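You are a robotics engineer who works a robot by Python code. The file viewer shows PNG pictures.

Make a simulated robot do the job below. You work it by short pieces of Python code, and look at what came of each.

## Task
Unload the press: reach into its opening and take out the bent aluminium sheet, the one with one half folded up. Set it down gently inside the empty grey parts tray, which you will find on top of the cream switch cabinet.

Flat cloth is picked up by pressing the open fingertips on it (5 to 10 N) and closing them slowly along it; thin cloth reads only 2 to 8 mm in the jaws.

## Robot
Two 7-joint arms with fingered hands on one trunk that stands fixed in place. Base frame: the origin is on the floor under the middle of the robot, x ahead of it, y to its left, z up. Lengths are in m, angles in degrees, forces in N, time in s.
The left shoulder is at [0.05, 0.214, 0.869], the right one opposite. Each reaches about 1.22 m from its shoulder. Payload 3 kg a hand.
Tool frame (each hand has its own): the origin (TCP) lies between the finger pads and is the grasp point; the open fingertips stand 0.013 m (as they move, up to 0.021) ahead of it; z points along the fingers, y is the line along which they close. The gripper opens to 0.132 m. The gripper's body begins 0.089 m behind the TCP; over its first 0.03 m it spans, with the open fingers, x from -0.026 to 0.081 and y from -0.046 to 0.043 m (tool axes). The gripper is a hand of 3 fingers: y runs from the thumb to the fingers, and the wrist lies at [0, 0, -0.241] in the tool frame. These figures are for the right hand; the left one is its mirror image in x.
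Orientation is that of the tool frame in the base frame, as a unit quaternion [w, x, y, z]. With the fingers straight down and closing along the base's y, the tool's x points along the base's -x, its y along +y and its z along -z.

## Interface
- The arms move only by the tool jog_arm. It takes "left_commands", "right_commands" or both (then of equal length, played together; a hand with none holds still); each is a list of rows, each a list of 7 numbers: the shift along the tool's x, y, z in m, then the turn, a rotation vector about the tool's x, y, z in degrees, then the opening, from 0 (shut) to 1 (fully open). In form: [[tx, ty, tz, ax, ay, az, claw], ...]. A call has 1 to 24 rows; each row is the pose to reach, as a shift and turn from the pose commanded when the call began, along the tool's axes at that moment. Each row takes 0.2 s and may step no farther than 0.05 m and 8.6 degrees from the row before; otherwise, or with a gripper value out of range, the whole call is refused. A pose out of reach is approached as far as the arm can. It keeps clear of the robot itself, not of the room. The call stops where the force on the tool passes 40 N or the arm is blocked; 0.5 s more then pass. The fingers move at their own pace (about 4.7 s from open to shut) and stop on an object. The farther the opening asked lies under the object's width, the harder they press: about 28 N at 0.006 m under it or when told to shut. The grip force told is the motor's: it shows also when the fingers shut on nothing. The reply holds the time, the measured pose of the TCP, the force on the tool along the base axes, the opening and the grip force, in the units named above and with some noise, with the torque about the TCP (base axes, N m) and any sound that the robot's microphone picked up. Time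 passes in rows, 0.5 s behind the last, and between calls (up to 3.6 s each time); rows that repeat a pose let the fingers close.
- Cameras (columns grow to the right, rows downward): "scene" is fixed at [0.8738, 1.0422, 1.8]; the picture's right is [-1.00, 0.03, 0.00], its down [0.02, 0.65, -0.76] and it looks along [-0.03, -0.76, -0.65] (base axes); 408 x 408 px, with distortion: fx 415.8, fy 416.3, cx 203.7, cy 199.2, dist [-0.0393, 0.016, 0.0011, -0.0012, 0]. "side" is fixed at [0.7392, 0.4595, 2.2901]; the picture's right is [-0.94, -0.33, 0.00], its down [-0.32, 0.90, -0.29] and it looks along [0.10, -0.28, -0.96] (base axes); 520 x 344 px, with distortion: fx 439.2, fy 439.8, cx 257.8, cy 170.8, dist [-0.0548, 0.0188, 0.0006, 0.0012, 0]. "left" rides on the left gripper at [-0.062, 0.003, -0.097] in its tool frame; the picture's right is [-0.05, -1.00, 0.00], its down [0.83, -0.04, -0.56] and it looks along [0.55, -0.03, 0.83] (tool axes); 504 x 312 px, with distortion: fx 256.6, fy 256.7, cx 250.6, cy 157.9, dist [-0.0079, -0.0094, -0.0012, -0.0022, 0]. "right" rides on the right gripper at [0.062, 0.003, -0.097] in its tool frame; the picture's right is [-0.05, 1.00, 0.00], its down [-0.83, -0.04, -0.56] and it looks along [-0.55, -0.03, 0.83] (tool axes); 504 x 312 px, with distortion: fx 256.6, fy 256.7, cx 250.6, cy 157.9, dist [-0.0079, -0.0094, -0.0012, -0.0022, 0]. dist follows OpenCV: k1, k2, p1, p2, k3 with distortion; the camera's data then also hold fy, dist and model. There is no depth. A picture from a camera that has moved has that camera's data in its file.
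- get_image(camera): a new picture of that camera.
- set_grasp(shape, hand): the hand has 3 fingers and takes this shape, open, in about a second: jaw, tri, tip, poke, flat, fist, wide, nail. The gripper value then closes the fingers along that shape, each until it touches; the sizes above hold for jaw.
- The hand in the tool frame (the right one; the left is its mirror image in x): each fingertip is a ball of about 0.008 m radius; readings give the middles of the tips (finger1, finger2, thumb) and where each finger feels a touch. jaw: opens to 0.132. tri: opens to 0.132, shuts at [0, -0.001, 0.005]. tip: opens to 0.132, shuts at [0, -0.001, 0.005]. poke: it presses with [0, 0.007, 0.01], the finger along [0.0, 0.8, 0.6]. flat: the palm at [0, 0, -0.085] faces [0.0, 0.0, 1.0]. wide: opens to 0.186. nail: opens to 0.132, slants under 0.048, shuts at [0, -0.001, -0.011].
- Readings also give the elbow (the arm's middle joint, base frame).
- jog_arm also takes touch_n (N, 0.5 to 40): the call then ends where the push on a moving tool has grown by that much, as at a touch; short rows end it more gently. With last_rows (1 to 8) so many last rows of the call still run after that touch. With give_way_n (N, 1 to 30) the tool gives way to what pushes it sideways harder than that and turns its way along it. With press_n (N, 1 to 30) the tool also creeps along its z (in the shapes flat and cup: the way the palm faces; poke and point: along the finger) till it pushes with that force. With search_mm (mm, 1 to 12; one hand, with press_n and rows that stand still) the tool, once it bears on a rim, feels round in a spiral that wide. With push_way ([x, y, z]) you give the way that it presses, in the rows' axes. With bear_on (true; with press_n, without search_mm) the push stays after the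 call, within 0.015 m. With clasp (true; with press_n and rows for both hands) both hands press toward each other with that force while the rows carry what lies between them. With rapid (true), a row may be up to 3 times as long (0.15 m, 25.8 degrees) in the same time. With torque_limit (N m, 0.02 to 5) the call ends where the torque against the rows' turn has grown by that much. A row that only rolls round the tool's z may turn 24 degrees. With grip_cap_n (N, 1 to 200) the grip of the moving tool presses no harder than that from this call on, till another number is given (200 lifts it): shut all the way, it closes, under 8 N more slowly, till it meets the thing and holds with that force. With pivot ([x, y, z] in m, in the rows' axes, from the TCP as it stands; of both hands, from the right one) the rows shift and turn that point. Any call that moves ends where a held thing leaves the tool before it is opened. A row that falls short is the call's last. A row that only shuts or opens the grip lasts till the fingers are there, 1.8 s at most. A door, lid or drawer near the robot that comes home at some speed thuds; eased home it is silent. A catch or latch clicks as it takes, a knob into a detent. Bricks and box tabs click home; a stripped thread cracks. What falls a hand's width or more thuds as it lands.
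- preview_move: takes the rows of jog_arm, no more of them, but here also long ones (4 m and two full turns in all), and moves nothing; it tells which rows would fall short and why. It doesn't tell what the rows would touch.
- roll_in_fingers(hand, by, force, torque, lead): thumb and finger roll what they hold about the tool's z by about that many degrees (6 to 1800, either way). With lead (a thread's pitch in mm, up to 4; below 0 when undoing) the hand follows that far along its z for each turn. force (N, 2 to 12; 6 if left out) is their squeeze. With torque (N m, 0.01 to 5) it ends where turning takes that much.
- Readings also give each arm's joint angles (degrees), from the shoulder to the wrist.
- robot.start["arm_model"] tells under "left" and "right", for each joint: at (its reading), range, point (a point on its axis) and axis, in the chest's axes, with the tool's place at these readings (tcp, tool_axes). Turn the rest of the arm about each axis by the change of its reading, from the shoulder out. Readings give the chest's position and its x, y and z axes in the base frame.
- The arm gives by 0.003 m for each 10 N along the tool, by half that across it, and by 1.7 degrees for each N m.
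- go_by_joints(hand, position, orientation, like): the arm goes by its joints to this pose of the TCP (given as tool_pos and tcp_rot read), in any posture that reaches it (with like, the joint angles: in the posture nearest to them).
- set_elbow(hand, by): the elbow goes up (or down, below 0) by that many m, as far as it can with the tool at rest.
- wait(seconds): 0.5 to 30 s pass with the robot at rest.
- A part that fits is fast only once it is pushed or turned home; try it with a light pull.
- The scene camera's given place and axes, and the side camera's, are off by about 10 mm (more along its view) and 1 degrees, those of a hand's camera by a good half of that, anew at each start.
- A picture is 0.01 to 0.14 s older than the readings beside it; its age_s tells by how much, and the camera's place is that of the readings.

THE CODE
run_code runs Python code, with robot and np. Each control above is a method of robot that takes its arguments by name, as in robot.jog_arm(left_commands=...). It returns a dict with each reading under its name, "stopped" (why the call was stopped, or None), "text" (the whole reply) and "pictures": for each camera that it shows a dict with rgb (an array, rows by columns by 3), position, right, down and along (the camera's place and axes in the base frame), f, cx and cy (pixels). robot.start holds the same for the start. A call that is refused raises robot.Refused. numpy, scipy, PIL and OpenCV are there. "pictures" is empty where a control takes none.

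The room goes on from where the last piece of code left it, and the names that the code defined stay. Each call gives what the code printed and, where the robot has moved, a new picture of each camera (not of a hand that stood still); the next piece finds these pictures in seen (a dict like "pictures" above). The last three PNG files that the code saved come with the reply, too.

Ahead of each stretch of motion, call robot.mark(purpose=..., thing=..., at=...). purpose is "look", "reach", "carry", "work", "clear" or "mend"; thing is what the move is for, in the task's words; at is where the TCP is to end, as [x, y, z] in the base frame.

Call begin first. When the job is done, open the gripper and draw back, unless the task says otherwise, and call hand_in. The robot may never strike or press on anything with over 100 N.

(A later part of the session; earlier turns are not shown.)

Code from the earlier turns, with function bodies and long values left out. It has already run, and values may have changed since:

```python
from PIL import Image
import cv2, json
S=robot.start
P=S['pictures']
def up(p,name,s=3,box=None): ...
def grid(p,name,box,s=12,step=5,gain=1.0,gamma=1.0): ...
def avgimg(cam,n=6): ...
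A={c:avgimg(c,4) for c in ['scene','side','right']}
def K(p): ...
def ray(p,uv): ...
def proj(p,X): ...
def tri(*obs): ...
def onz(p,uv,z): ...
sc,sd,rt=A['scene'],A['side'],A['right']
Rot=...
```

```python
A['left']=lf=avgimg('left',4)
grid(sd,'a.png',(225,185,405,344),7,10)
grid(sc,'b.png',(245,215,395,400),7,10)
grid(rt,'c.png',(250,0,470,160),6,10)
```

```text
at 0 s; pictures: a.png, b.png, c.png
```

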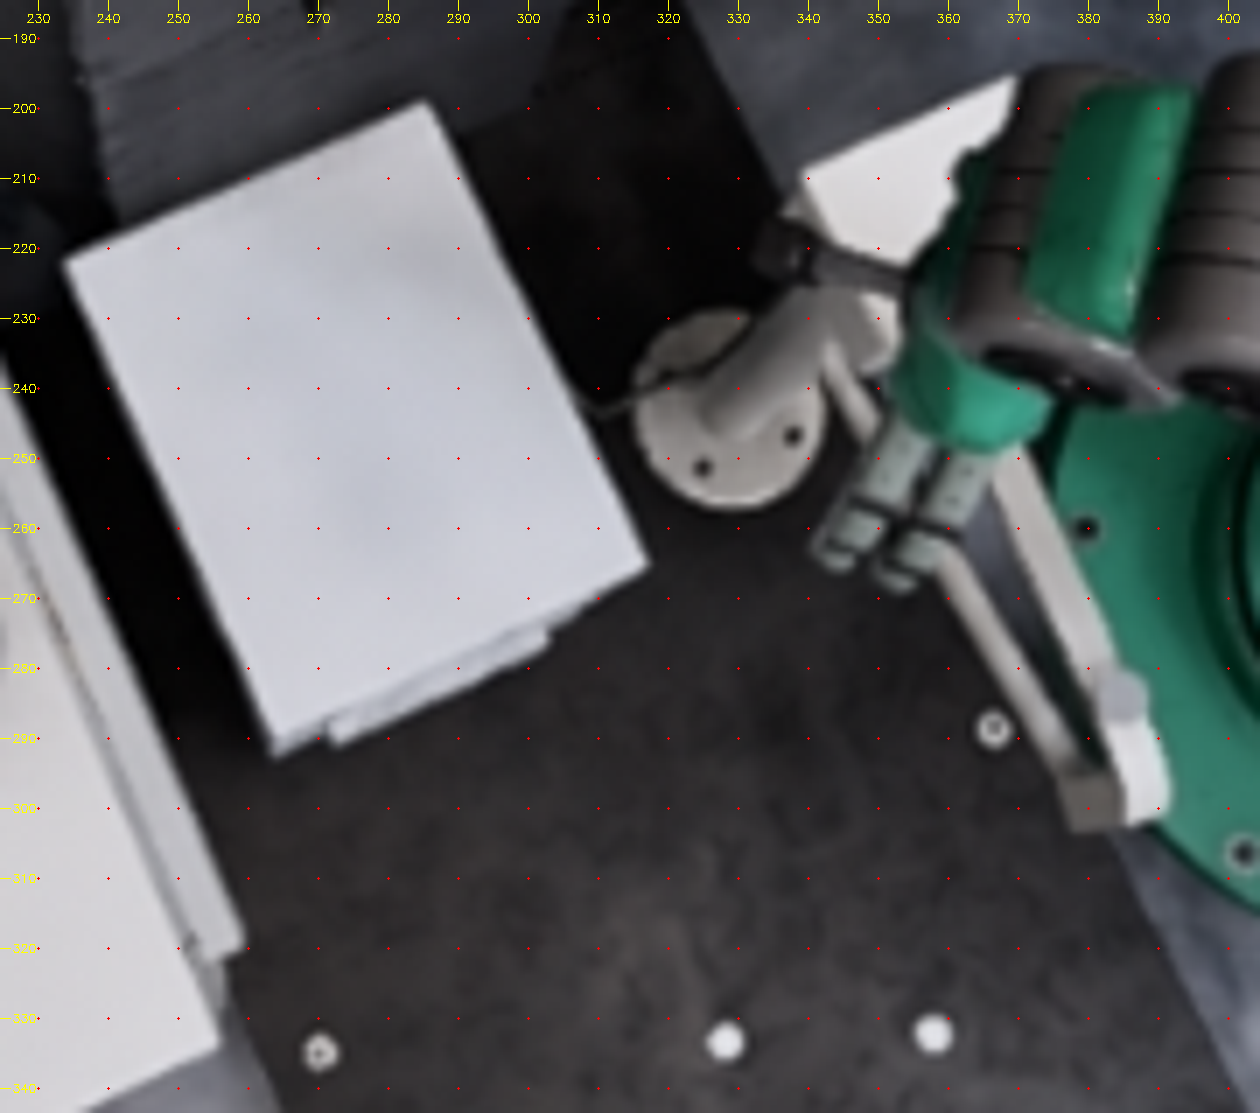

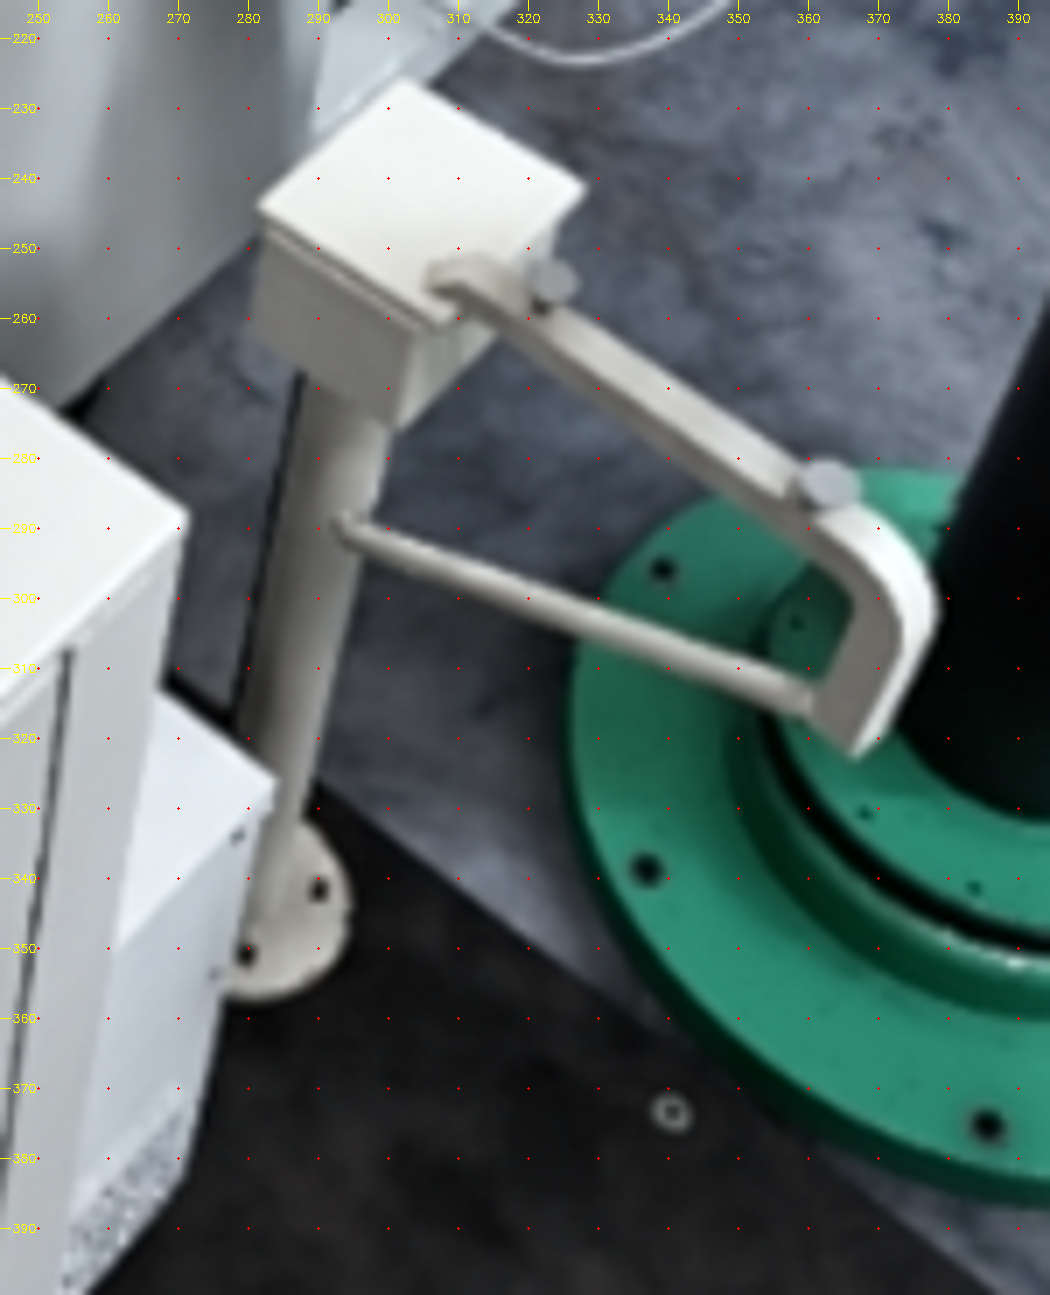

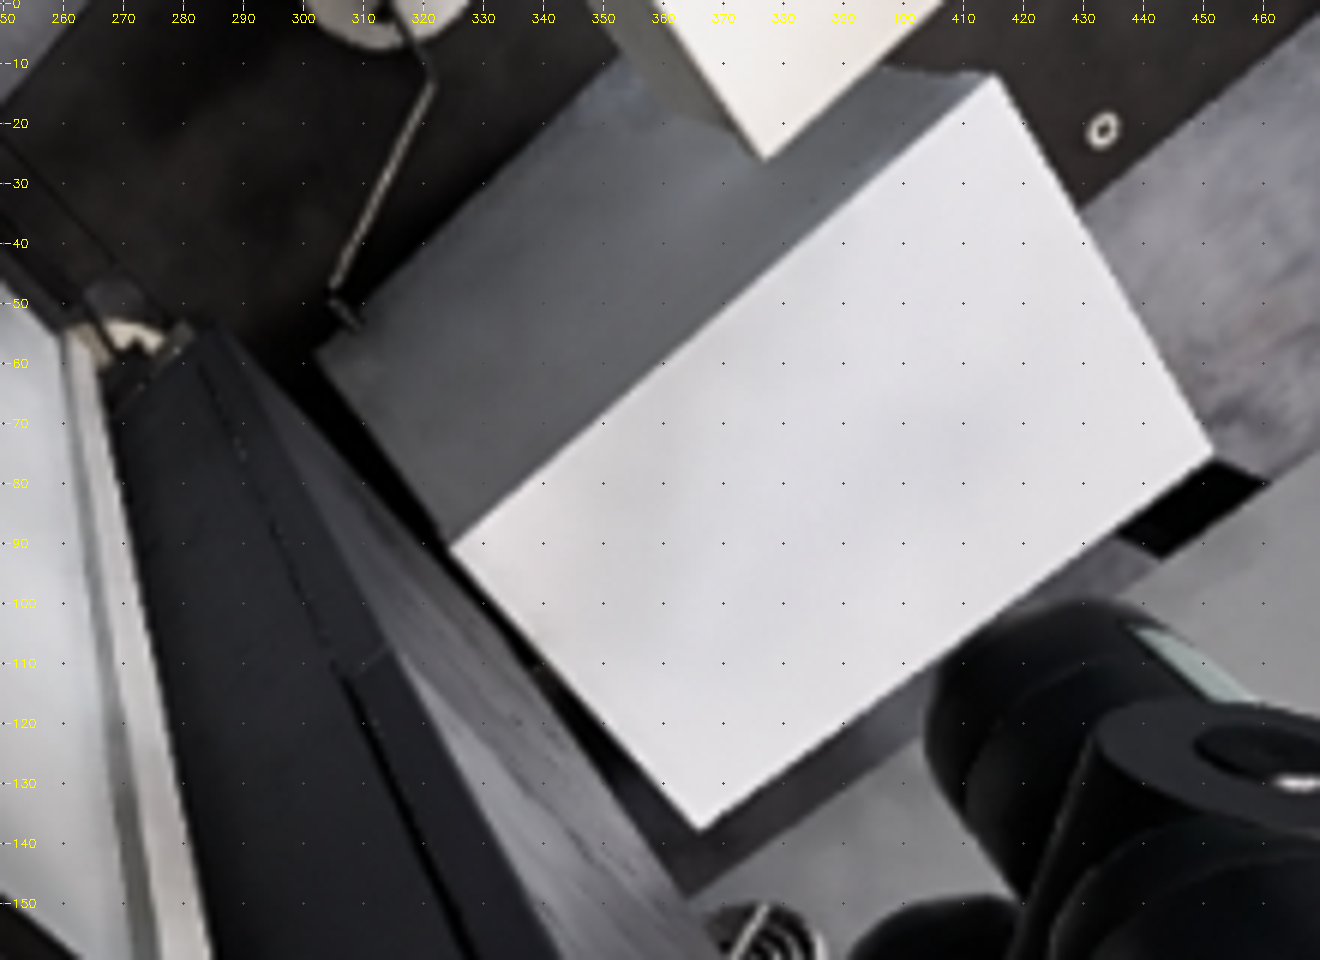

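```python
from scipy.optimize import least_squares
def t3(x,y): return ((x+.5)/3-.5,(y+.5)/3-.5)
feat={
'w1':dict(left=t3(756,245),scene=(340.5,373.4),side=(366.5,288.6)),
'b1':dict(left=t3(842,76),scene=(279.8,351),side=(325,251.4)),
'b2':dict(left=t3(868,120),scene=(290.2,341.7),side=(338,246.8)),
'p1':dict(left=t3(1035,88),scene=(281.3,243.7),side=(339,209),right=(377,26.3)),
'p2':dict(left=t3(1125,238),scene=(302.3,226)),
'p3':dict(left=t3(990,333),scene=(328.5,241.3)),
'k1':dict(left=t3(879,282),scene=(323.3,254.5)),
'k2':dict(left=t3(706,398),scene=(363,283.5),side=(385,284)),
'x1':dict(left=t3(747,49),scene=(284,326.3),side=(317.3,265.3),right=(415.3,11.5)),
'x2':dict(side=(285.3,198.7),right=(324.3,91)),
'x3':dict(side=(233.5,222),right=(366,138)),
'x4':dict(side=(263.5,290.5),right=(452,75)),
'w2':dict(side=(270.3,335),right=(433.3,21)),
'd1':dict(side=(328.2,333.3),left=t3(490,108)),
'd2':dict(side=(358,332.2),left=t3(585,156)),
'topL':dict(scene=(257,93),right=(131.5,216)),
'topR':dict(scene=(271,85.7),right=(26.5,157),side=(388,61)),
'baseL':dict(scene=(251.5,108),right=(146,177),side=(360.5,73)),
'baseR':dict(scene=(265,99.5),right=(73,131),side=(382.5,63.5)),
'f1':dict(scene=t3(416,608),side=t3(560,603)),
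'f2':dict(scene=t3(65,822),side=t3(238,745)),
'c1':dict(scene=t3(296,488),side=t3(513,393)),
'c2':dict(scene=(271.5,288),side=(256,333.5)),
'r1':dict(scene=t3(411,507),side=t3(562,562)),
'r2':dict(scene=t3(643,665),side=t3(676,850)),
'r3':dict(scene=t3(190,998),side=t3(265,1028)),
}
known=[([0.5694,0.2881,1.1546],dict(scene=(323,190.5),side=(344.3,263.3))),
([0.5463,0.2881,1.1547],dict(scene=(332.5,190.3),side=(353,266.2))),
([0.5581,0.139,1.1561],dict(scene=(313.3,153.3))),
([0.5479,-0.1399,1.1546],dict(scene=(296.5,102.3),side=(392.7,119.7))),
([0.5713,-0.14,1.1554],dict(scene=(289.5,102.3),side=(385,117.2))),
([0.5594,-0.2893,1.1563],dict(scene=(284.3,81.3)))]
cams=['scene','side','left','right']
def adj(p,x):
    q=dict(p);R=Rot.from_rotvec(x[3:6])
    q['position']=np.array(p['position'])+x[:3]
    for k in('right','down','along'): q[k]=R.apply(np.array(p[k]))
    return q
names=list(feat)
X0=np.array([tri(*[(A[c],uv) for c,uv in feat[n].items()])[0] for n in names])
def res(x):
    C={c:adj(A[c],x[6*i:6*i+6]) for i,c in enumerate(cams)}
    X=x[24:].reshape(-1,3);r=[]
    for n,Xi in zip(names,X):
        for c,uv in feat[n].items(): r+=list((proj(C[c],Xi)[0]-uv)/(1.5 if n[0] in 'rf' else 0.6))
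    for Xi,o in known:
        for c,uv in o.items(): r+=list((proj(C[c],np.array(Xi))[0]-uv)/0.6)
    for i,c in enumerate(cams):
        s=1 if i<2 else 0.5
        r+=list(x[6*i:6*i+3]/(0.008*s))+list(x[6*i+3:6*i+6]/np.radians(0.8*s))
    return np.array(r)
sol=least_squares(res,np.r_[np.zeros(24),X0.ravel()],loss='soft_l1')
x=sol.x
for i,c in enumerate(cams): print(c,x[6*i:6*i+3],np.degrees(x[6*i+3:6*i+6]))
C={c:adj(A[c],x[6*i:6*i+6]) for i,c in enumerate(cams)}
F=dict(zip(names,x[24:].reshape(-1,3)))
for n in names: print(n,F[n],{c:np.round(proj(C[c],F[n])[0]-uv,1).tolist() for c,uv in feat[n].items()})
print(sol.cost)
```

```text
scene [ 0.0012 -0.0064 -0.0008] [ 0.9074 -0.3239  0.2273]
side [ 0.002  -0.0019  0.0021] [-0.0778 -0.1799 -0.4521]
left [ 0.0047  0.0044 -0.0024] [ 0.3452 -0.4153  0.2407]
right [ 0.0039  0.0007 -0.0091] [-0.3187  0.2227  0.4219]
w1 [0.2542 0.2031 0.0131] {'left': [-0.1, -0.1], 'scene': [-0.2, -0.0], 'side': [0.3, 0.1]}
b1 [0.5072 0.0942 0.0268] {'left': [0.1, -0.3], 'scene': [0.1, 0.0], 'side': [0.2, 0.1]}
b2 [0.4514 0.0497 0.0265] {'left': [-0.0, -0.1], 'scene': [0.1, 0.0], 'side': [0.1, -0.0]}
p1 [0.5712 0.0334 0.6862] {'left': [0.1, 0.1], 'scene': [-0.1, 0.0], 'side': [-0.1, 0.2], 'right': [-0.0, 0.1]}
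p2 [ 0.4742 -0.0631  0.6757] {'left': [-0.0, 0.2], 'scene': [-0.3, 0.0]}
p3 [0.3953 0.023  0.6806] {'left': [-0.0, 0.0], 'scene': [-0.1, 0.0]}
k1 [0.4483 0.1262 0.7296] {'left': [0.0, -0.1], 'scene': [0.2, -0.0]}
k2 [0.3482 0.2458 0.7241] {'left': [-0.2, -0.6], 'scene': [0.2, -0.2], 'side': [0.5, -0.2]}
x1 [0.5662 0.2281 0.4587] {'left': [-0.1, -0.5], 'scene': [0.0, -0.1], 'side': [0.1, 0.0], 'right': [-0.0, -0.3]}
x2 [0.7771 0.0047 0.4625] {'side': [0.0, 0.1], 'right': [-0.0, 0.0]}
x3 [0.9529 0.1708 0.4603] {'side': [0.0, 0.0], 'right': [-0.0, 0.0]}
x4 [0.7433 0.3946 0.4572] {'side': [0.1, 0.0], 'right': [-0.0, 0.0]}
w2 [0.6443 0.5695 0.0058] {'side': [0.0, 0.0], 'right': [-0.0, 0.0]}
d1 [0.492  0.4849 0.4031] {'side': [-13.3, -0.1], 'left': [0.0, 0.6]}
d2 [0.3775 0.462  0.0507] {'side': [-28.0, -0.0], 'left': [0.1, 0.9]}
topL [ 0.6484 -0.3132  1.1021] {'scene': [-0.1, -0.3], 'right': [0.0, -0.1]}
topR [ 0.5897 -0.3698  1.1014] {'scene': [-0.2, -0.3], 'right': [0.2, -0.0], 'side': [3.5, -2.9]}
baseL [ 0.6623 -0.3297  1.0321] {'scene': [-0.4, -0.0], 'right': [-0.0, 0.0], 'side': [0.3, 0.3]}
baseR [ 0.6034 -0.3818  1.0358] {'scene': [0.0, 0.5], 'right': [-0.2, 0.1], 'side': [0.0, 1.2]}
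f1 [1.0208 0.258  1.1038] {'scene': [-0.7, -0.1], 'side': [0.8, 0.3]}
f2 [1.2485 0.4759 1.105 ] {'scene': [-0.8, -0.1], 'side': [1.1, 0.3]}
c1 [1.1483 0.0754 1.0958] {'scene': [0.4, 0.1], 'side': [-0.4, -0.1]}
c2 [0.7251 0.5247 1.098 ] {'scene': [-0.5, -0.0], 'side': [0.5, 0.3]}
r1 [1.0142 0.2387 1.1941] {'scene': [0.2, 0.0], 'side': [-0.2, -0.1]}
r2 [0.8378 0.4336 1.2034] {'scene': [0.6, 0.1], 'side': [-0.6, -0.3]}
r3 [1.0962 0.6702 1.1934] {'scene': [-0.3, -0.1], 'side': [0.5, 0.2]}
91.81568026351441
at 0 s; pictures: none, as the robot has not moved
```

```python
for n in ['d1','d2']: feat.pop(n)
feat['topR'].pop('side')
names=list(feat)
X0=np.array([F[n] for n in names])
def res2(x):
    X=dict(zip(names,x[24:].reshape(-1,3)))
    r=[(X['w1'][2]-X['w2'][2])/0.002,(X['w1'][2]-0.01)/0.01,(X['c1'][2]-X['c2'][2])/0.002,(X['x1'][2]-X['x3'][2])/0.002,(X['x2'][2]-X['x4'][2])/0.002,(X['x2'][2]-X['x1'][2])/0.002,(X['topL'][2]-X['topR'][2])/0.001,(X['baseL'][2]-X['baseR'][2])/0.001,(X['p1'][2]-X['p2'][2])/0.002]
    return np.r_[res(x),r]
sol=least_squares(res2,np.r_[np.zeros(24),X0.ravel()],loss='soft_l1')
x=sol.x
for i,c in enumerate(cams): print(c,x[6*i:6*i+3],np.degrees(x[6*i+3:6*i+6]))
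CX={c:x[6*i:6*i+6] for i,c in enumerate(cams)}
C={c:adj(A[c],CX[c]) for c in cams}
F=dict(zip(names,x[24:].reshape(-1,3)))
for n in names: print(n,F[n],{c:np.round(proj(C[c],F[n])[0]-uv,1).tolist() for c,uv in feat[n].items()})
print(sol.cost)
zb=F['baseL'][2]
for n,uv in dict(frontend=(873,705),slotF_end=(783,762),slotB_end=(750,778),backend=(667,832),slotB0=(0,327),slotF0=(0,270),front0=(0,75),back0=(0,475)).items():
    print(n,onz(C['right'],t3(*uv),zb))
print('sheet rear',onz(C['right'],(108.5,217),zb),onz(C['right'],(116,208.5),zb),onz(C['side'],(370,44),zb),onz(C['side'],(379,59),zb),onz(C['side'],(353,60),zb))
grid(rt,'c.png',(200,100,504,312),5,10,gamma=0.5)
grid(sd,'a.png',(110,0,400,260),5,10,gamma=0.5)
grid(sc,'b.png',(0,0,300,290),4,10,gamma=0.5)
```

```text
scene [ 0.0006 -0.0061 -0.0012] [ 0.8869 -0.3329  0.2547]
side [ 0.0023 -0.0014  0.0012] [-0.0891 -0.1404 -0.3459]
left [ 0.0041  0.0049 -0.0034] [ 0.2733 -0.518  -0.0829]
right [ 0.0019 -0.0008 -0.008 ] [-0.2093  0.1875  0.3068]
w1 [0.2544 0.2028 0.0117] {'left': [0.2, 0.2], 'scene': [-0.2, 0.2], 'side': [-0.0, 0.1]}
b1 [0.5076 0.094  0.0276] {'left': [0.0, -0.1], 'scene': [0.1, 0.0], 'side': [0.1, 0.0]}
b2 [0.4518 0.0498 0.0276] {'left': [-0.0, 0.0], 'scene': [0.1, 0.0], 'side': [-0.1, -0.0]}
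p1 [0.5706 0.0335 0.6857] {'left': [0.1, 0.1], 'scene': [0.1, 0.2], 'side': [0.1, 0.3], 'right': [-0.1, 0.2]}
p2 [ 0.4762 -0.0569  0.6852] {'left': [-0.2, -0.0], 'scene': [-0.1, -0.5]}
p3 [0.3965 0.0256 0.684 ] {'left': [0.0, -0.0], 'scene': [0.0, -0.0]}
k1 [0.4491 0.1276 0.7315] {'left': [0.0, -0.1], 'scene': [0.2, -0.0]}
k2 [0.3493 0.2467 0.7254] {'left': [-0.0, -0.2], 'scene': [0.1, -0.1], 'side': [0.2, 0.1]}
x1 [0.5663 0.2282 0.46  ] {'left': [-0.2, -0.1], 'scene': [0.1, -0.2], 'side': [-0.0, 0.0], 'right': [-0.1, -0.0]}
x2 [0.7773 0.0049 0.46  ] {'side': [-0.1, 0.1], 'right': [-0.1, -0.0]}
x3 [0.953  0.1711 0.46  ] {'side': [-0.1, -0.1], 'right': [0.0, -0.1]}
x4 [0.7428 0.3943 0.4597] {'side': [-0.0, -0.1], 'right': [0.1, 0.0]}
w2 [0.6439 0.5685 0.0116] {'side': [-0.1, -0.2], 'right': [0.1, -0.1]}
topL [ 0.6486 -0.3164  1.1008] {'scene': [-0.3, -0.3], 'right': [0.0, -0.1]}
topR [ 0.5885 -0.3731  1.1007] {'scene': [-0.0, -0.5], 'right': [0.0, -0.0]}
baseL [ 0.6618 -0.3321  1.031 ] {'scene': [-0.3, -0.0], 'right': [0.1, 0.0], 'side': [0.9, -0.1]}
baseR [ 0.6038 -0.3874  1.0312] {'scene': [-0.4, 1.0], 'right': [-0.1, 0.1], 'side': [0.3, 0.4]}
f1 [1.0203 0.2591 1.1046] {'scene': [-0.7, -0.1], 'side': [0.7, 0.3]}
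f2 [1.2473 0.4771 1.1062] {'scene': [-0.7, -0.1], 'side': [0.9, 0.2]}
c1 [1.1476 0.0775 1.0976] {'scene': [0.4, -0.0], 'side': [-0.4, -0.1]}
c2 [0.7246 0.5247 1.0977] {'scene': [-0.4, 0.0], 'side': [0.5, 0.2]}
r1 [1.0138 0.2398 1.1948] {'scene': [0.3, 0.0], 'side': [-0.3, -0.1]}
r2 [0.8374 0.4341 1.2037] {'scene': [0.7, 0.1], 'side': [-0.7, -0.3]}
r3 [1.0954 0.6709 1.194 ] {'scene': [-0.2, -0.0], 'side': [0.3, 0.1]}
13.04577306331002
frontend [ 0.7614 -0.1731  1.031 ]
slotF_end [ 0.7984 -0.2123  1.031 ]
slotB_end [ 0.8095 -0.2277  1.031 ]
backend [ 0.8512 -0.2707  1.031 ]
slotB0 [ 0.578  -0.4465  1.031 ]
slotF0 [ 0.5606 -0.4361  1.031 ]
front0 [ 0.5104 -0.4066  1.031 ]
back0 [ 0.6311 -0.4787  1.031 ]
sheet rear [ 0.7203 -0.3944  1.031 ] [ 0.7066 -0.3804  1.031 ] [ 0.6623 -0.4468  1.031 ] [ 0.6201 -0.4013  1.031 ] [ 0.7    -0.3692  1.031 ]
at 0 s; pictures: c.png, a.png, b.png
```

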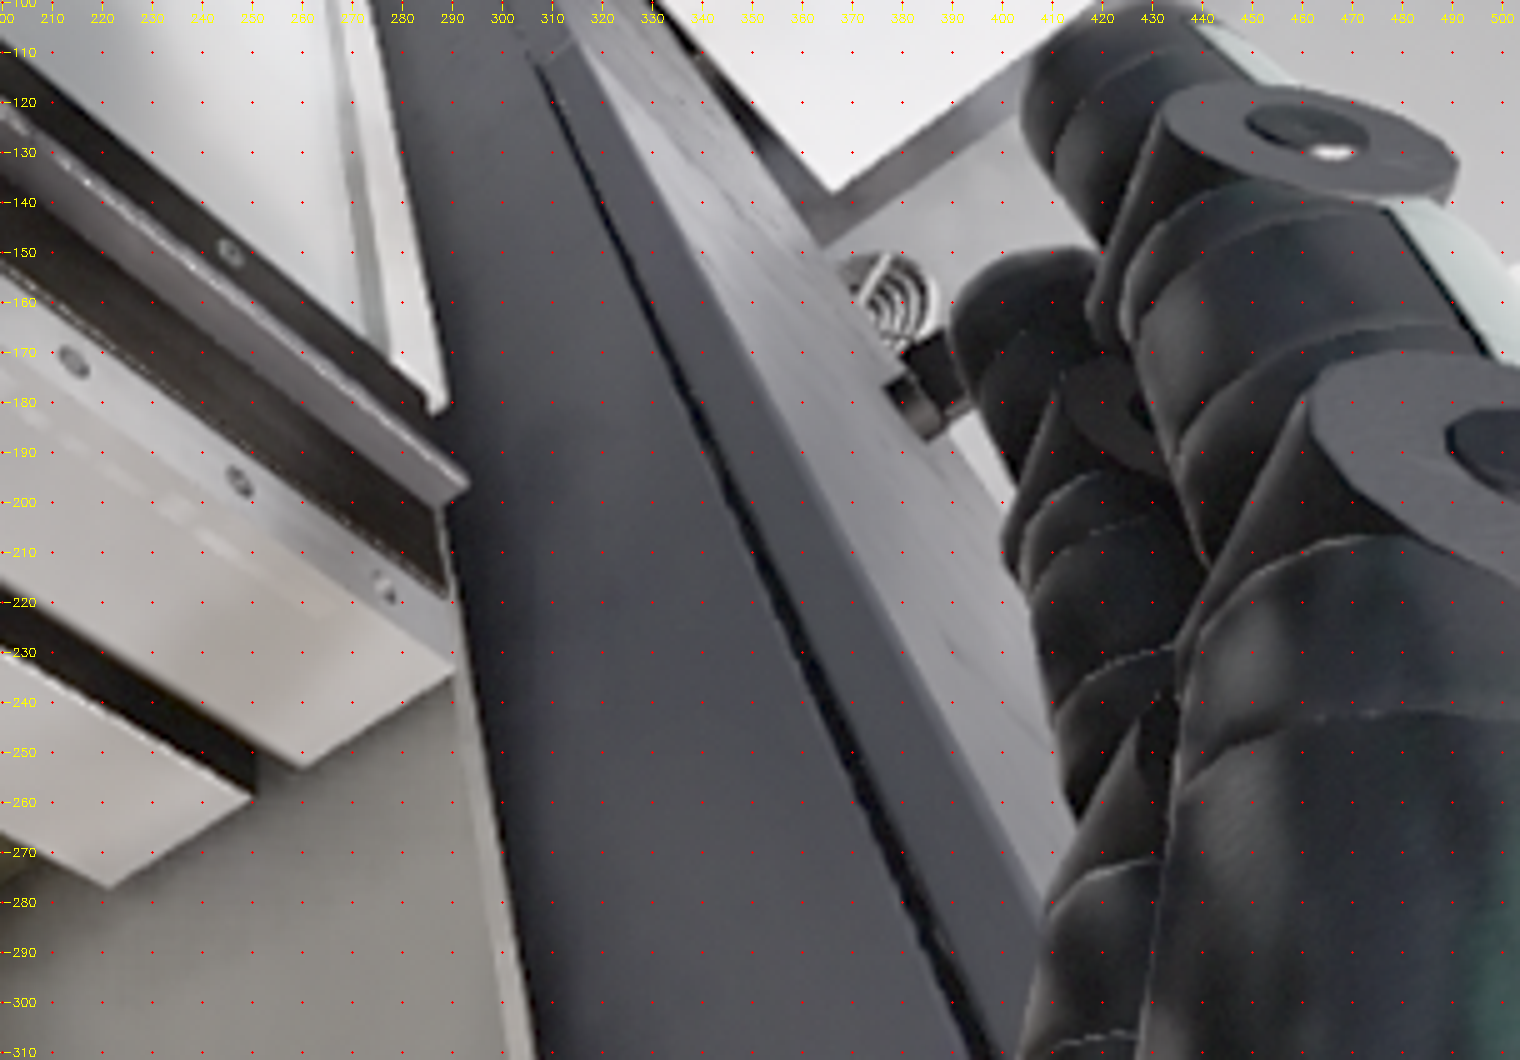

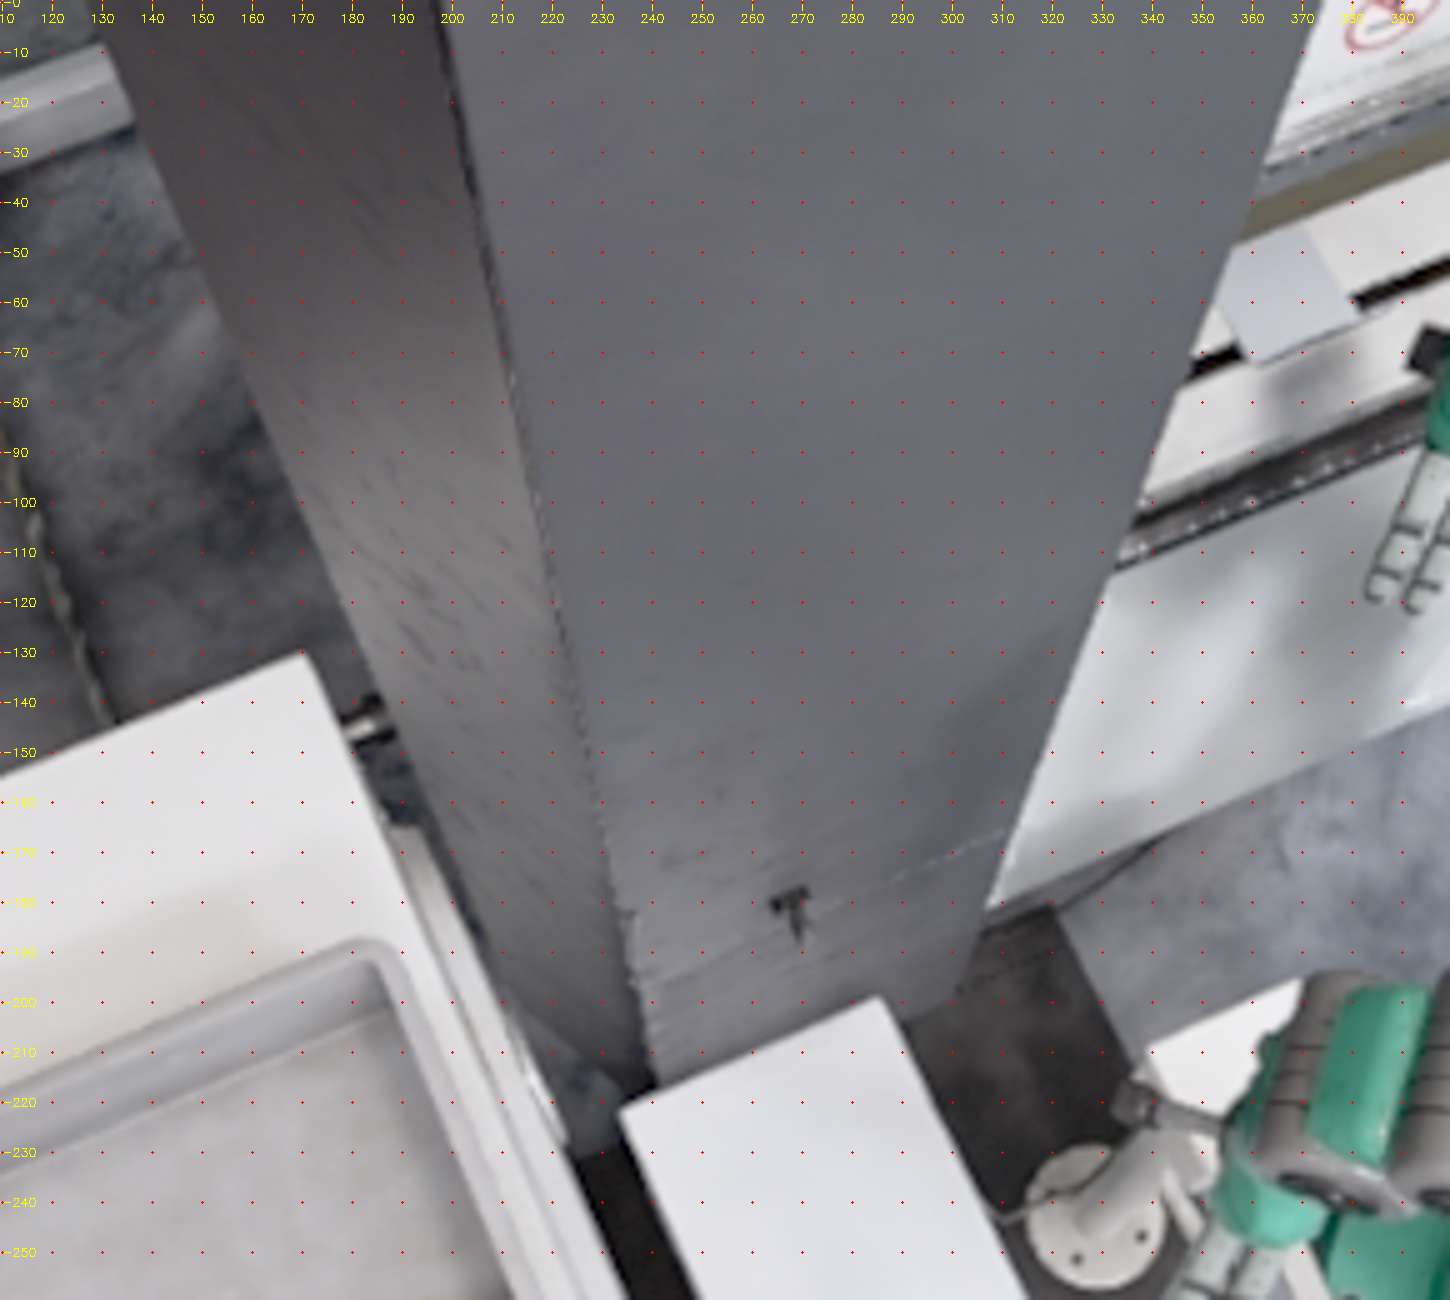

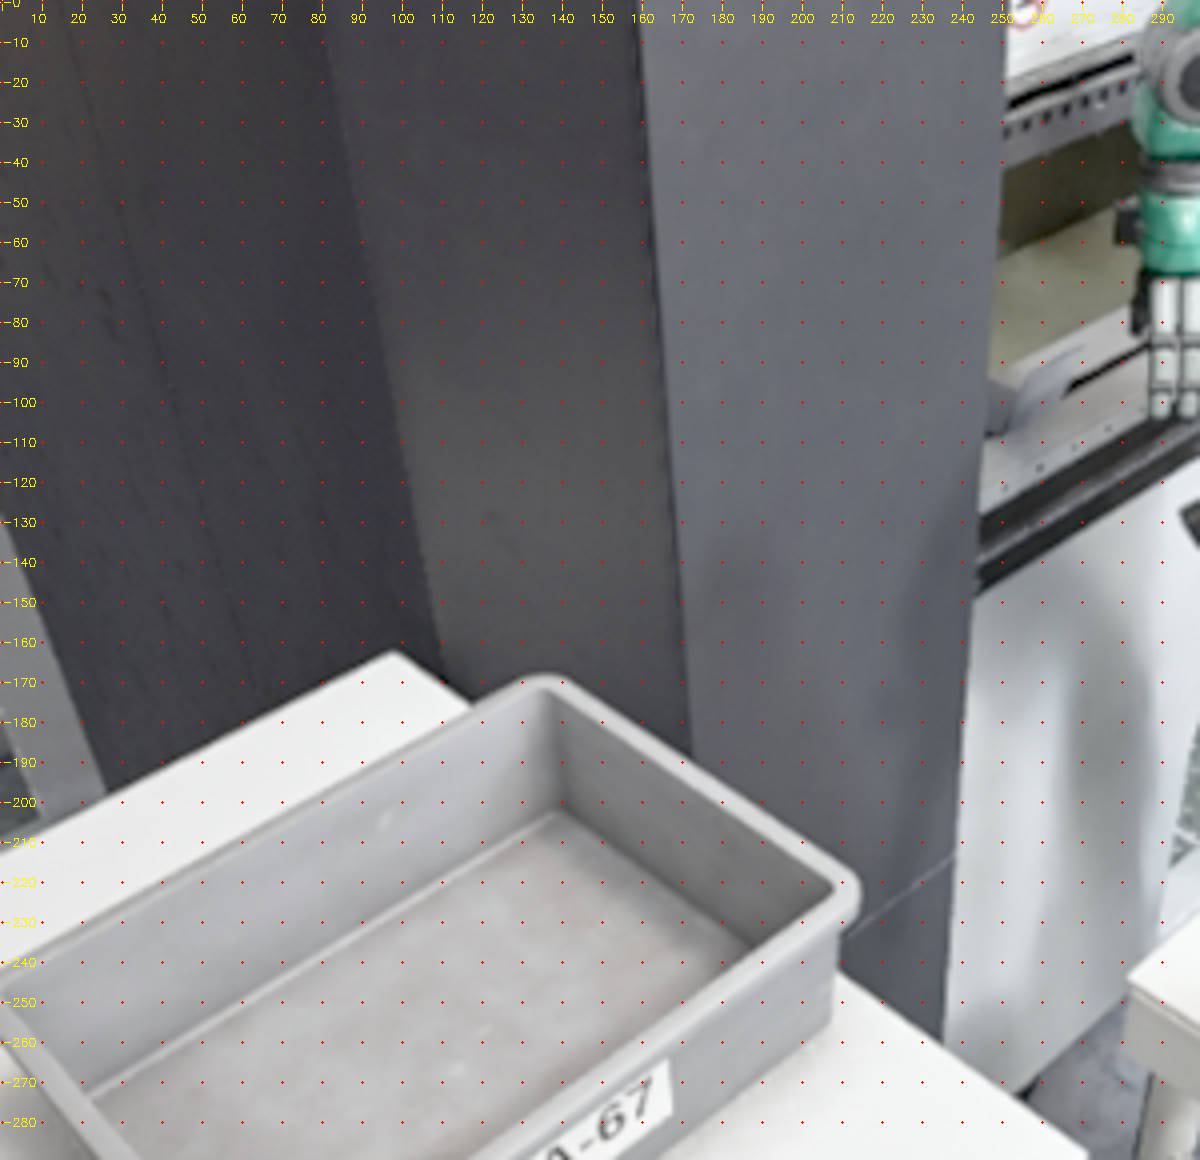

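```python
ang=np.arctan2(-0.1731+0.4066,0.7614-0.5104);print(np.degrees(ang))
ang=np.radians(43.2)
U=np.array([np.cos(ang),np.sin(ang),0]);N=np.array([np.sin(ang),-np.cos(ang),0]);Z=np.array([0,0,1.])
def pf(X): return np.array([np.dot(X,U),np.dot(X,N),np.dot(X,Z)])
def fp(u,n,z): return u*U+n*N+z*Z
def linetri(dirv,*obs):
    Pm=np.eye(3)-np.outer(dirv,dirv);M=np.outer(dirv,dirv);b=np.zeros(3);rs=[]
    for c,uv in obs:
        o,d=ray(C[c],uv);o=Pm@o;d=Pm@d;d/=np.linalg.norm(d);Q=Pm-np.outer(d,d);M=M+Q;b+=Q@o;rs.append((o,d))
    X=np.linalg.solve(M,b);return X,pf(X),np.array([np.linalg.norm(np.cross(X-o,d)) for o,d in rs])
print('col inner front',linetri(Z,('scene',(250.5,10)),('scene',(236,250)),('side',(369,12)),('side',(307,180)),('right',(408,282)),('right',(318,110))))
print('col outer front',linetri(Z,('scene',(160,10)),('scene',(172,180)),('side',(200,10)),('side',(238,200))))
print('beam bottom',linetri(U,('scene',(250.5,41.5)),('scene',(282,30.5)),('side',(360,40)),('side',(400,24.5))))
print('beam holes',linetri(U,('scene',(256,31)),('scene',(275.5,23)),('side',(373,30)),('side',(406.5,16.5))))
print('beam white edge',linetri(U,('scene',(251,24)),('scene',(282,11.5)),('side',(362.5,32.5)),('side',(400,17))))
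X=tri((C['scene'],(255,2.5)),(C['side'],(388,3)));print('sign',X,pf(X[0]))
for n in ['topL','topR','baseL','baseR','f1','f2','c1','c2','r1','r2','r3']: print(n,pf(F[n]))
for X in ([0.7614,-0.1731,zb],[0.7984,-0.2123,zb],[0.8095,-0.2277,zb],[0.8512,-0.2707,zb],[0.7203,-0.3944,zb],[0.6623,-0.4468,zb],S['right_tool_pos'],S['left_tool_pos'],[0.05,-.214,.869],[0.05,.214,.869]): print(X,pf(X))
print(S['text'])
```

```text
42.93139227894871
col inner front (array([ 0.7179, -0.0822,  0.    ]), array([0.4671, 0.5514, 0.    ]), array([0.0036, 0.0008, 0.0002, 0.0028, 0.0008, 0.0011]))
col outer front (array([0.9405, 0.1222, 0.    ]), array([0.7692, 0.5547, 0.    ]), array([0.0001, 0.0001, 0.001 , 0.001 ]))
beam bottom (array([ 0.4599, -0.4897,  1.298 ]), array([0.    , 0.6718, 1.298 ]), array([0.0028, 0.0029, 0.0003, 0.0003]))
beam holes (array([ 0.4581, -0.4878,  1.3305]), array([0.    , 0.6692, 1.3305]), array([0.0005, 0.0005, 0.0005, 0.0005]))
beam white edge (array([ 0.4483, -0.4774,  1.3674]), array([0.    , 0.6548, 1.3674]), array([0.0013, 0.0013, 0.0009, 0.001 ]))
sign (array([ 0.6765, -0.2997,  1.4119]), array([0.003, 0.003])) [0.288  0.6816 1.4119]
topL [0.2562 0.6746 1.1008]
topR [0.1736 0.6748 1.1007]
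baseL [0.2551 0.6951 1.031 ]
baseR [0.1749 0.6958 1.0312]
f1 [0.9211 0.5096 1.1046]
f2 [1.2359 0.5061 1.1062]
c1 [0.8896 0.7291 1.0976]
c2 [0.8874 0.1135 1.0977]
r1 [0.9032 0.5192 1.1948]
r2 [0.9076 0.2568 1.2037]
r3 [1.2577 0.2608 1.194 ]
[0.7614, -0.1731, np.float64(1.0310073928631178)] [0.4365 0.6474 1.031 ]
[0.7984, -0.2123, np.float64(1.0310073928631178)] [0.4367 0.7013 1.031 ]
[0.8095, -0.2277, np.float64(1.0310073928631178)] [0.4342 0.7201 1.031 ]
[0.8512, -0.2707, np.float64(1.0310073928631178)] [0.4352 0.78   1.031 ]
[0.7203, -0.3944, np.float64(1.0310073928631178)] [0.2551 0.7806 1.031 ]
[0.6623, -0.4468, np.float64(1.0310073928631178)] [0.1769 0.7791 1.031 ]
[0.5598, -0.214, 1.1597] [0.2616 0.5392 1.1597]
[0.558, 0.2142, 1.1598] [0.5534 0.2258 1.1598]
[0.05, -0.214, 0.869] [-0.11    0.1902  0.869 ]
[0.05, 0.214, 0.869] [ 0.1829 -0.1218  0.869 ]
time: 0.0
left_tool_pos: [0.558, 0.2142, 1.1598]
left_tcp_rot: [0.0, 0.0, 1.0, -0.001]
left_wrist_force: [0.1, -0.5, 1.1]
left_moment: [-0.02, -0.01, 0.0]
left_finger_gap: 0.1316
left_finger_force: 0.0
left_shape: jaw
left_fingertips: [[-0.0114, 0.0739, 0.0051], [0.0117, 0.0739, 0.005], [-0.0001, -0.0752, 0.0039]]
left_joint angles: [-2.2, 5.9, 1.3, 15.4, -2.5, 33.6, 90.9]
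left_elbow: [0.31, 0.218, 1.4652]
right_tool_pos: [0.5598, -0.214, 1.1597]
right_tcp_rot: [0.0, 0.0, 1.0, 0.0]
right_wrist_force: [-0.2, 0.3, -0.2]
right_moment: [-0.02, 0.01, -0.06]
right_finger_gap: 0.1317
right_finger_force: 0.1
right_shape: jaw
right_fingertips: [[0.0119, 0.0741, 0.0051], [-0.0115, 0.074, 0.0043], [0.0004, -0.0753, 0.0034]]
right_joint angles: [-2.9, 5.9, 1.7, 15.4, -3.4, 33.6, -88.8]
right_elbow: [0.3091, -0.2191, 1.4666]
chest position: [0.0001, -0.0009, 0.9538]
chest axes: [[1.0, 0.0, 0.0], [0.0, 1.0, 0.0], [0.0, 0.0, 1.0]]
at 0 s; pictures: none, as the robot has not moved
```

```python
from scipy.spatial.transform import Slerp
def q2R(q): return Rot.from_quat(list(q[1:])+[q[0]])
def R2q(R):
    q=R.as_quat();return [q[3],q[0],q[1],q[2]]
state=dict(S)
def pose(h,st=None):
    st=st or state
    return np.array(st[h+'_tool_pos']),q2R(st[h+'_tcp_rot'])
def row(p0,R0,p,R,g):
    return [float(v) for v in list(R0.inv().apply(p-p0))+list(np.degrees((R0.inv()*R).as_rotvec()))+[g]]
def mkR(z,y):
    z=np.array(z,float);z/=np.linalg.norm(z);y=np.array(y,float);y=y-z*(y@z);y/=np.linalg.norm(y)
    return Rot.from_matrix(np.c_[np.cross(y,z),y,z])
def tiltR(az,tilt,sgn=1,side=0):
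    d=np.array([np.cos(np.radians(az)),np.sin(np.radians(az)),0]);t=np.radians(tilt)
    R=mkR(d*np.sin(t)-Z*np.cos(t),sgn*(d*np.cos(t)+Z*np.sin(t)))
    return R*Rot.from_rotvec([0,np.radians(side),0])
p0,R0=pose('left')
import time
t=time.time()
r=robot.preview_move(left_commands=[row(p0,R0,fp(1.0,0.37,1.16),tiltR(25,16),1)])
print(time.time()-t,{k:v for k,v in r.items()})
r=robot.preview_move(left_commands=[row(p0,R0,fp(1.0,0.37,1.16),tiltR(25,40),1)])
print(r['text'])
r=robot.preview_move(left_commands=[row(p0,R0,fp(.215,0.68,1.085),tiltR(-46.8,25),1)])
print(r['text'])
p0,R0=pose('right')
r=robot.preview_move(right_commands=[row(p0,R0,fp(.215,0.68,1.085),tiltR(-46.8,25,-1),1)])
print(r['text'])
```

```text
0.4151003360748291 {'stopped': None, 'text': 'left hand would fall short: row 1 (row 1: joint 6 at its end (1 is at the shoulder); short by 0.291 m and 41.0 degrees; no clear posture reaches the last pose from here)\nleft fingertips at the last pose, as now bent (base frame): [[1.054, 0.434, 1.175], [1.044, 0.456, 1.175], [0.919, 0.384, 1.135]]', 'left hand would fall short': 'row 1 (row 1: joint 6 at its end (1 is at the shoulder); short by 0.291 m and 41.0 degrees; no clear posture reaches the last pose from here)', 'left fingertips at the last pose, as now bent (base frame)': [[1.054, 0.434, 1.175], [1.044, 0.456, 1.175], [0.919, 0.384, 1.135]], 'pictures': {}}
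left hand would fall short: row 1 (row 1: the arm can't take that pose from this posture; short by 0.128 m and 21.0 degrees; no clear posture reaches the last pose from here; it does with the tool turned by [6.0, -14.0, 0.0] degrees about the base axes)
left fingertips at the last pose, as now bent (base frame): [[1.043, 0.428, 1.203], [1.033, 0.45, 1.203], [0.934, 0.391, 1.108]]
left hand would fall short: row 1 (row 1: the arm would meet the other arm; short by 0.195 m and 47.0 degrees; no clear posture reaches the last pose from here; it does with the tool turned by [9.0, -10.0, 6.0] degrees about the base axes)
left fingertips at the last pose, as now bent (base frame): [[0.662, -0.408, 1.11], [0.679, -0.391, 1.11], [0.578, -0.301, 1.048]]
every row is in reach
right fingertips at the last pose, as now bent (base frame): [[0.568, -0.309, 1.048], [0.586, -0.293, 1.048], [0.669, -0.399, 1.112]]
at 0 s; pictures: scene, side
```

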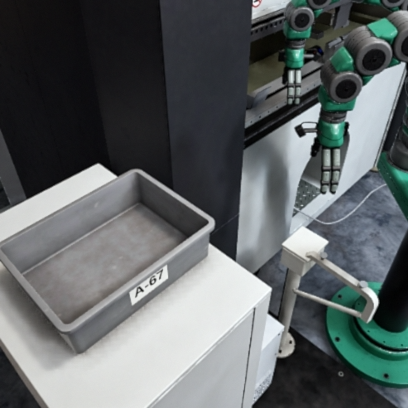

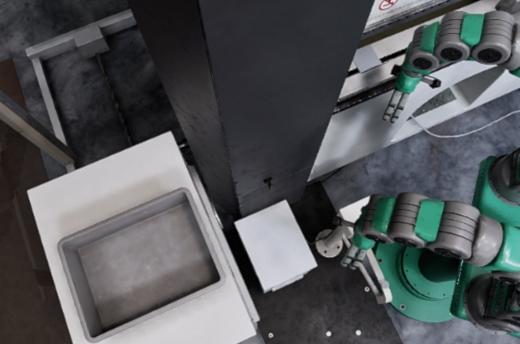

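```python
def prev(h,poses,st=None):
    p0,R0=pose(h,st)
    r=robot.preview_move(**{h+'_commands':[row(p0,R0,p,R,1) for p,R in poses]})
    return r['text'].split('\n')[0]
shL=np.array([0.05,0.214,0])
def rad(az,r,z): return shL+r*np.array([np.cos(np.radians(az)),np.sin(np.radians(az)),0])+z*Z
def edgeR(az,tilt,sgn=1):
    d=np.array([np.cos(np.radians(az)),np.sin(np.radians(az)),0]);t=np.radians(tilt)
    return mkR(d*np.sin(t)-Z*np.cos(t),sgn*np.cross(Z,d))
for z in (1.08,1.165,1.28):
  for tilt in (20,30,40,50,55,60,65,70,80):
    lo,hi=0.6,1.2
    for i in range(6):
        m=(lo+hi)/2
        s=prev('left',[(rad(15,m,z),edgeR(15,tilt))])
        if s.startswith('every'): lo=m
        else: hi=m;last=s
    print(z,tilt,round(lo,3),last[35:150])
```

```text
1.08 20 0.834 row 1: the arm can't take that pose from this posture; short by 0.022 m and 1.0 degrees; no clear posture reaches t
1.08 30 0.891 row 1: the arm can't take that pose from this posture; short by 0.022 m and 2.0 degrees; no clear posture reaches t
1.08 40 0.937 row 1: the arm can't take that pose from this posture; short by 0.012 m and 1.0 degrees; no clear posture reaches t
1.08 50 0.984 row 1: the arm can't take that pose from this posture; short by 0.013 m and 1.0 degrees; no clear posture reaches t
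1.08 55 1.003 row 1: the arm can't take that pose from this posture; short by 0.006 m and 0.0 degrees; no clear posture reaches t
1.08 60 1.031 row 1: the arm can't take that pose from this posture; short by 0.021 m and 2.0 degrees; no clear posture reaches t
1.08 65 1.041 row 1: the arm can't take that pose from this posture; short by 0.008 m and 1.0 degrees; no clear posture reaches t
1.08 70 1.059 row 1: the arm can't take that pose from this posture; short by 0.013 m and 1.0 degrees; no clear posture reaches t
1.08 80 1.078 row 1: the arm can't take that pose from this posture; short by 0.009 m and 1.0 degrees; no clear posture reaches t
1.165 20 0.778 row 1: joint 6 at its end (1 is at the shoulder); short by 0.011 m and 1.0 degrees; no clear posture reaches the la
1.165 30 0.844 row 1: the arm can't take that pose from this posture; short by 0.018 m and 2.0 degrees; no clear posture reaches t
1.165 40 0.9 row 1: the arm can't take that pose from this posture; short by 0.013 m and 1.0 degrees; no clear posture reaches t
1.165 50 0.956 row 1: the arm can't take that pose from this posture; short by 0.023 m and 2.0 degrees; no clear posture reaches t
1.165 55 0.975 row 1: the arm can't take that pose from this posture; short by 0.013 m and 1.0 degrees; no clear posture reaches t
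1.165 60 0.994 row 1: the arm can't take that pose from this posture; short by 0.007 m and 1.0 degrees; no clear posture reaches t
1.165 65 1.012 row 1: the arm can't take that pose from this posture; short by 0.005 m and 1.0 degrees; no clear posture reaches t
1.165 70 1.031 row 1: the arm can't take that pose from this posture; short by 0.006 m and 1.0 degrees; no clear posture reaches t
1.165 80 1.059 row 1: the arm can't take that pose from this posture; short by 0.008 m and 1.0 degrees; no clear posture reaches t
1.28 20 0.675 row 1: joint 6 at its end (1 is at the shoulder); short by 0.009 m and 1.0 degrees; no clear posture reaches the la
1.28 30 0.759 row 1: joint 6 at its end (1 is at the shoulder); short by 0.02 m and 2.0 degrees; no clear posture reaches the las
1.28 40 0.825 row 1: the arm can't take that pose from this posture; short by 0.017 m and 2.0 degrees; no clear posture reaches t
1.28 50 0.891 row 1: the arm can't take that pose from this posture; short by 0.022 m and 3.0 degrees; no clear posture reaches t
1.28 55 0.919 row 1: the arm can't take that pose from this posture; short by 0.025 m and 3.0 degrees; no clear posture reaches t
1.28 60 0.937 row 1: the arm can't take that pose from this posture; short by 0.007 m and 1.0 degrees; no clear posture reaches t
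1.28 65 0.966 row 1: the arm can't take that pose from this posture; short by 0.018 m and 2.0 degrees; no clear posture reaches t
1.28 70 0.984 row 1: the arm can't take that pose from this posture; short by 0.011 m and 1.0 degrees; no clear posture reaches t
1.28 80 1.022 row 1: the arm can't take that pose from this posture; short by 0.013 m and 2.0 degrees; no clear posture reaches t
at 0 s; pictures: scene, side
```

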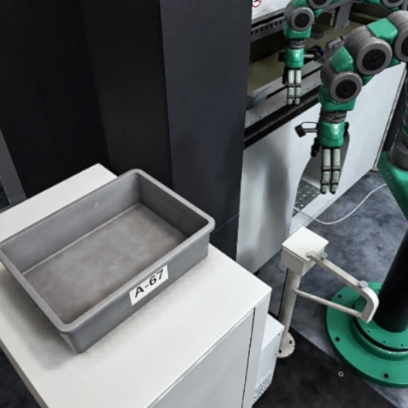

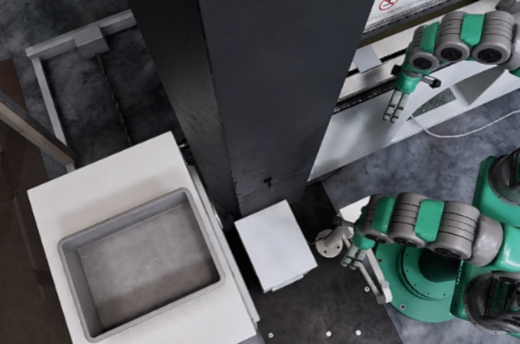

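```python
grid(sc,'a.png',(110,155,230,290),9,5)
grid(sd,'b.png',(140,175,260,320),9,5)
grid(sc,'c.png',(0,230,130,370),9,5)
# finger joints in the tool frame
p0,R0=pose('right')
def tool_on_x(p,uv,xv,p0,R0):
    o,d=ray(p,uv);o=R0.inv().apply(o-p0);d=R0.inv().apply(d);return o+d*(xv-o[0])/d[0]
for cam in (A['right'],C['right']):
    print([tool_on_x(cam,t3(*uv),xv,p0,R0) for uv,xv in [((1385,378),.0225),((1515,575),.0225),((122,505),.011),((10,705),.011)]])
    print(proj(cam,R0.apply(S['right_fingertips'])+p0)*3)
```

```text
[array([ 0.0225,  0.0719, -0.0214]), array([ 0.0225,  0.0602, -0.0538]), array([ 0.011 , -0.0794, -0.0188]), array([ 0.011 , -0.0678, -0.0511])]
[[1248.8072  360.0099]
 [1207.1979  493.3132]
 [ 274.179   474.9923]]
[array([ 0.0225,  0.0689, -0.0155]), array([ 0.0225,  0.0574, -0.0471]), array([ 0.011 , -0.0769, -0.0141]), array([ 0.011 , -0.0656, -0.0451])]
[[1290.4866  377.9474]
 [1241.3145  518.3076]
 [ 246.8549  492.8694]]
at 0 s; pictures: a.png, b.png, c.png
```

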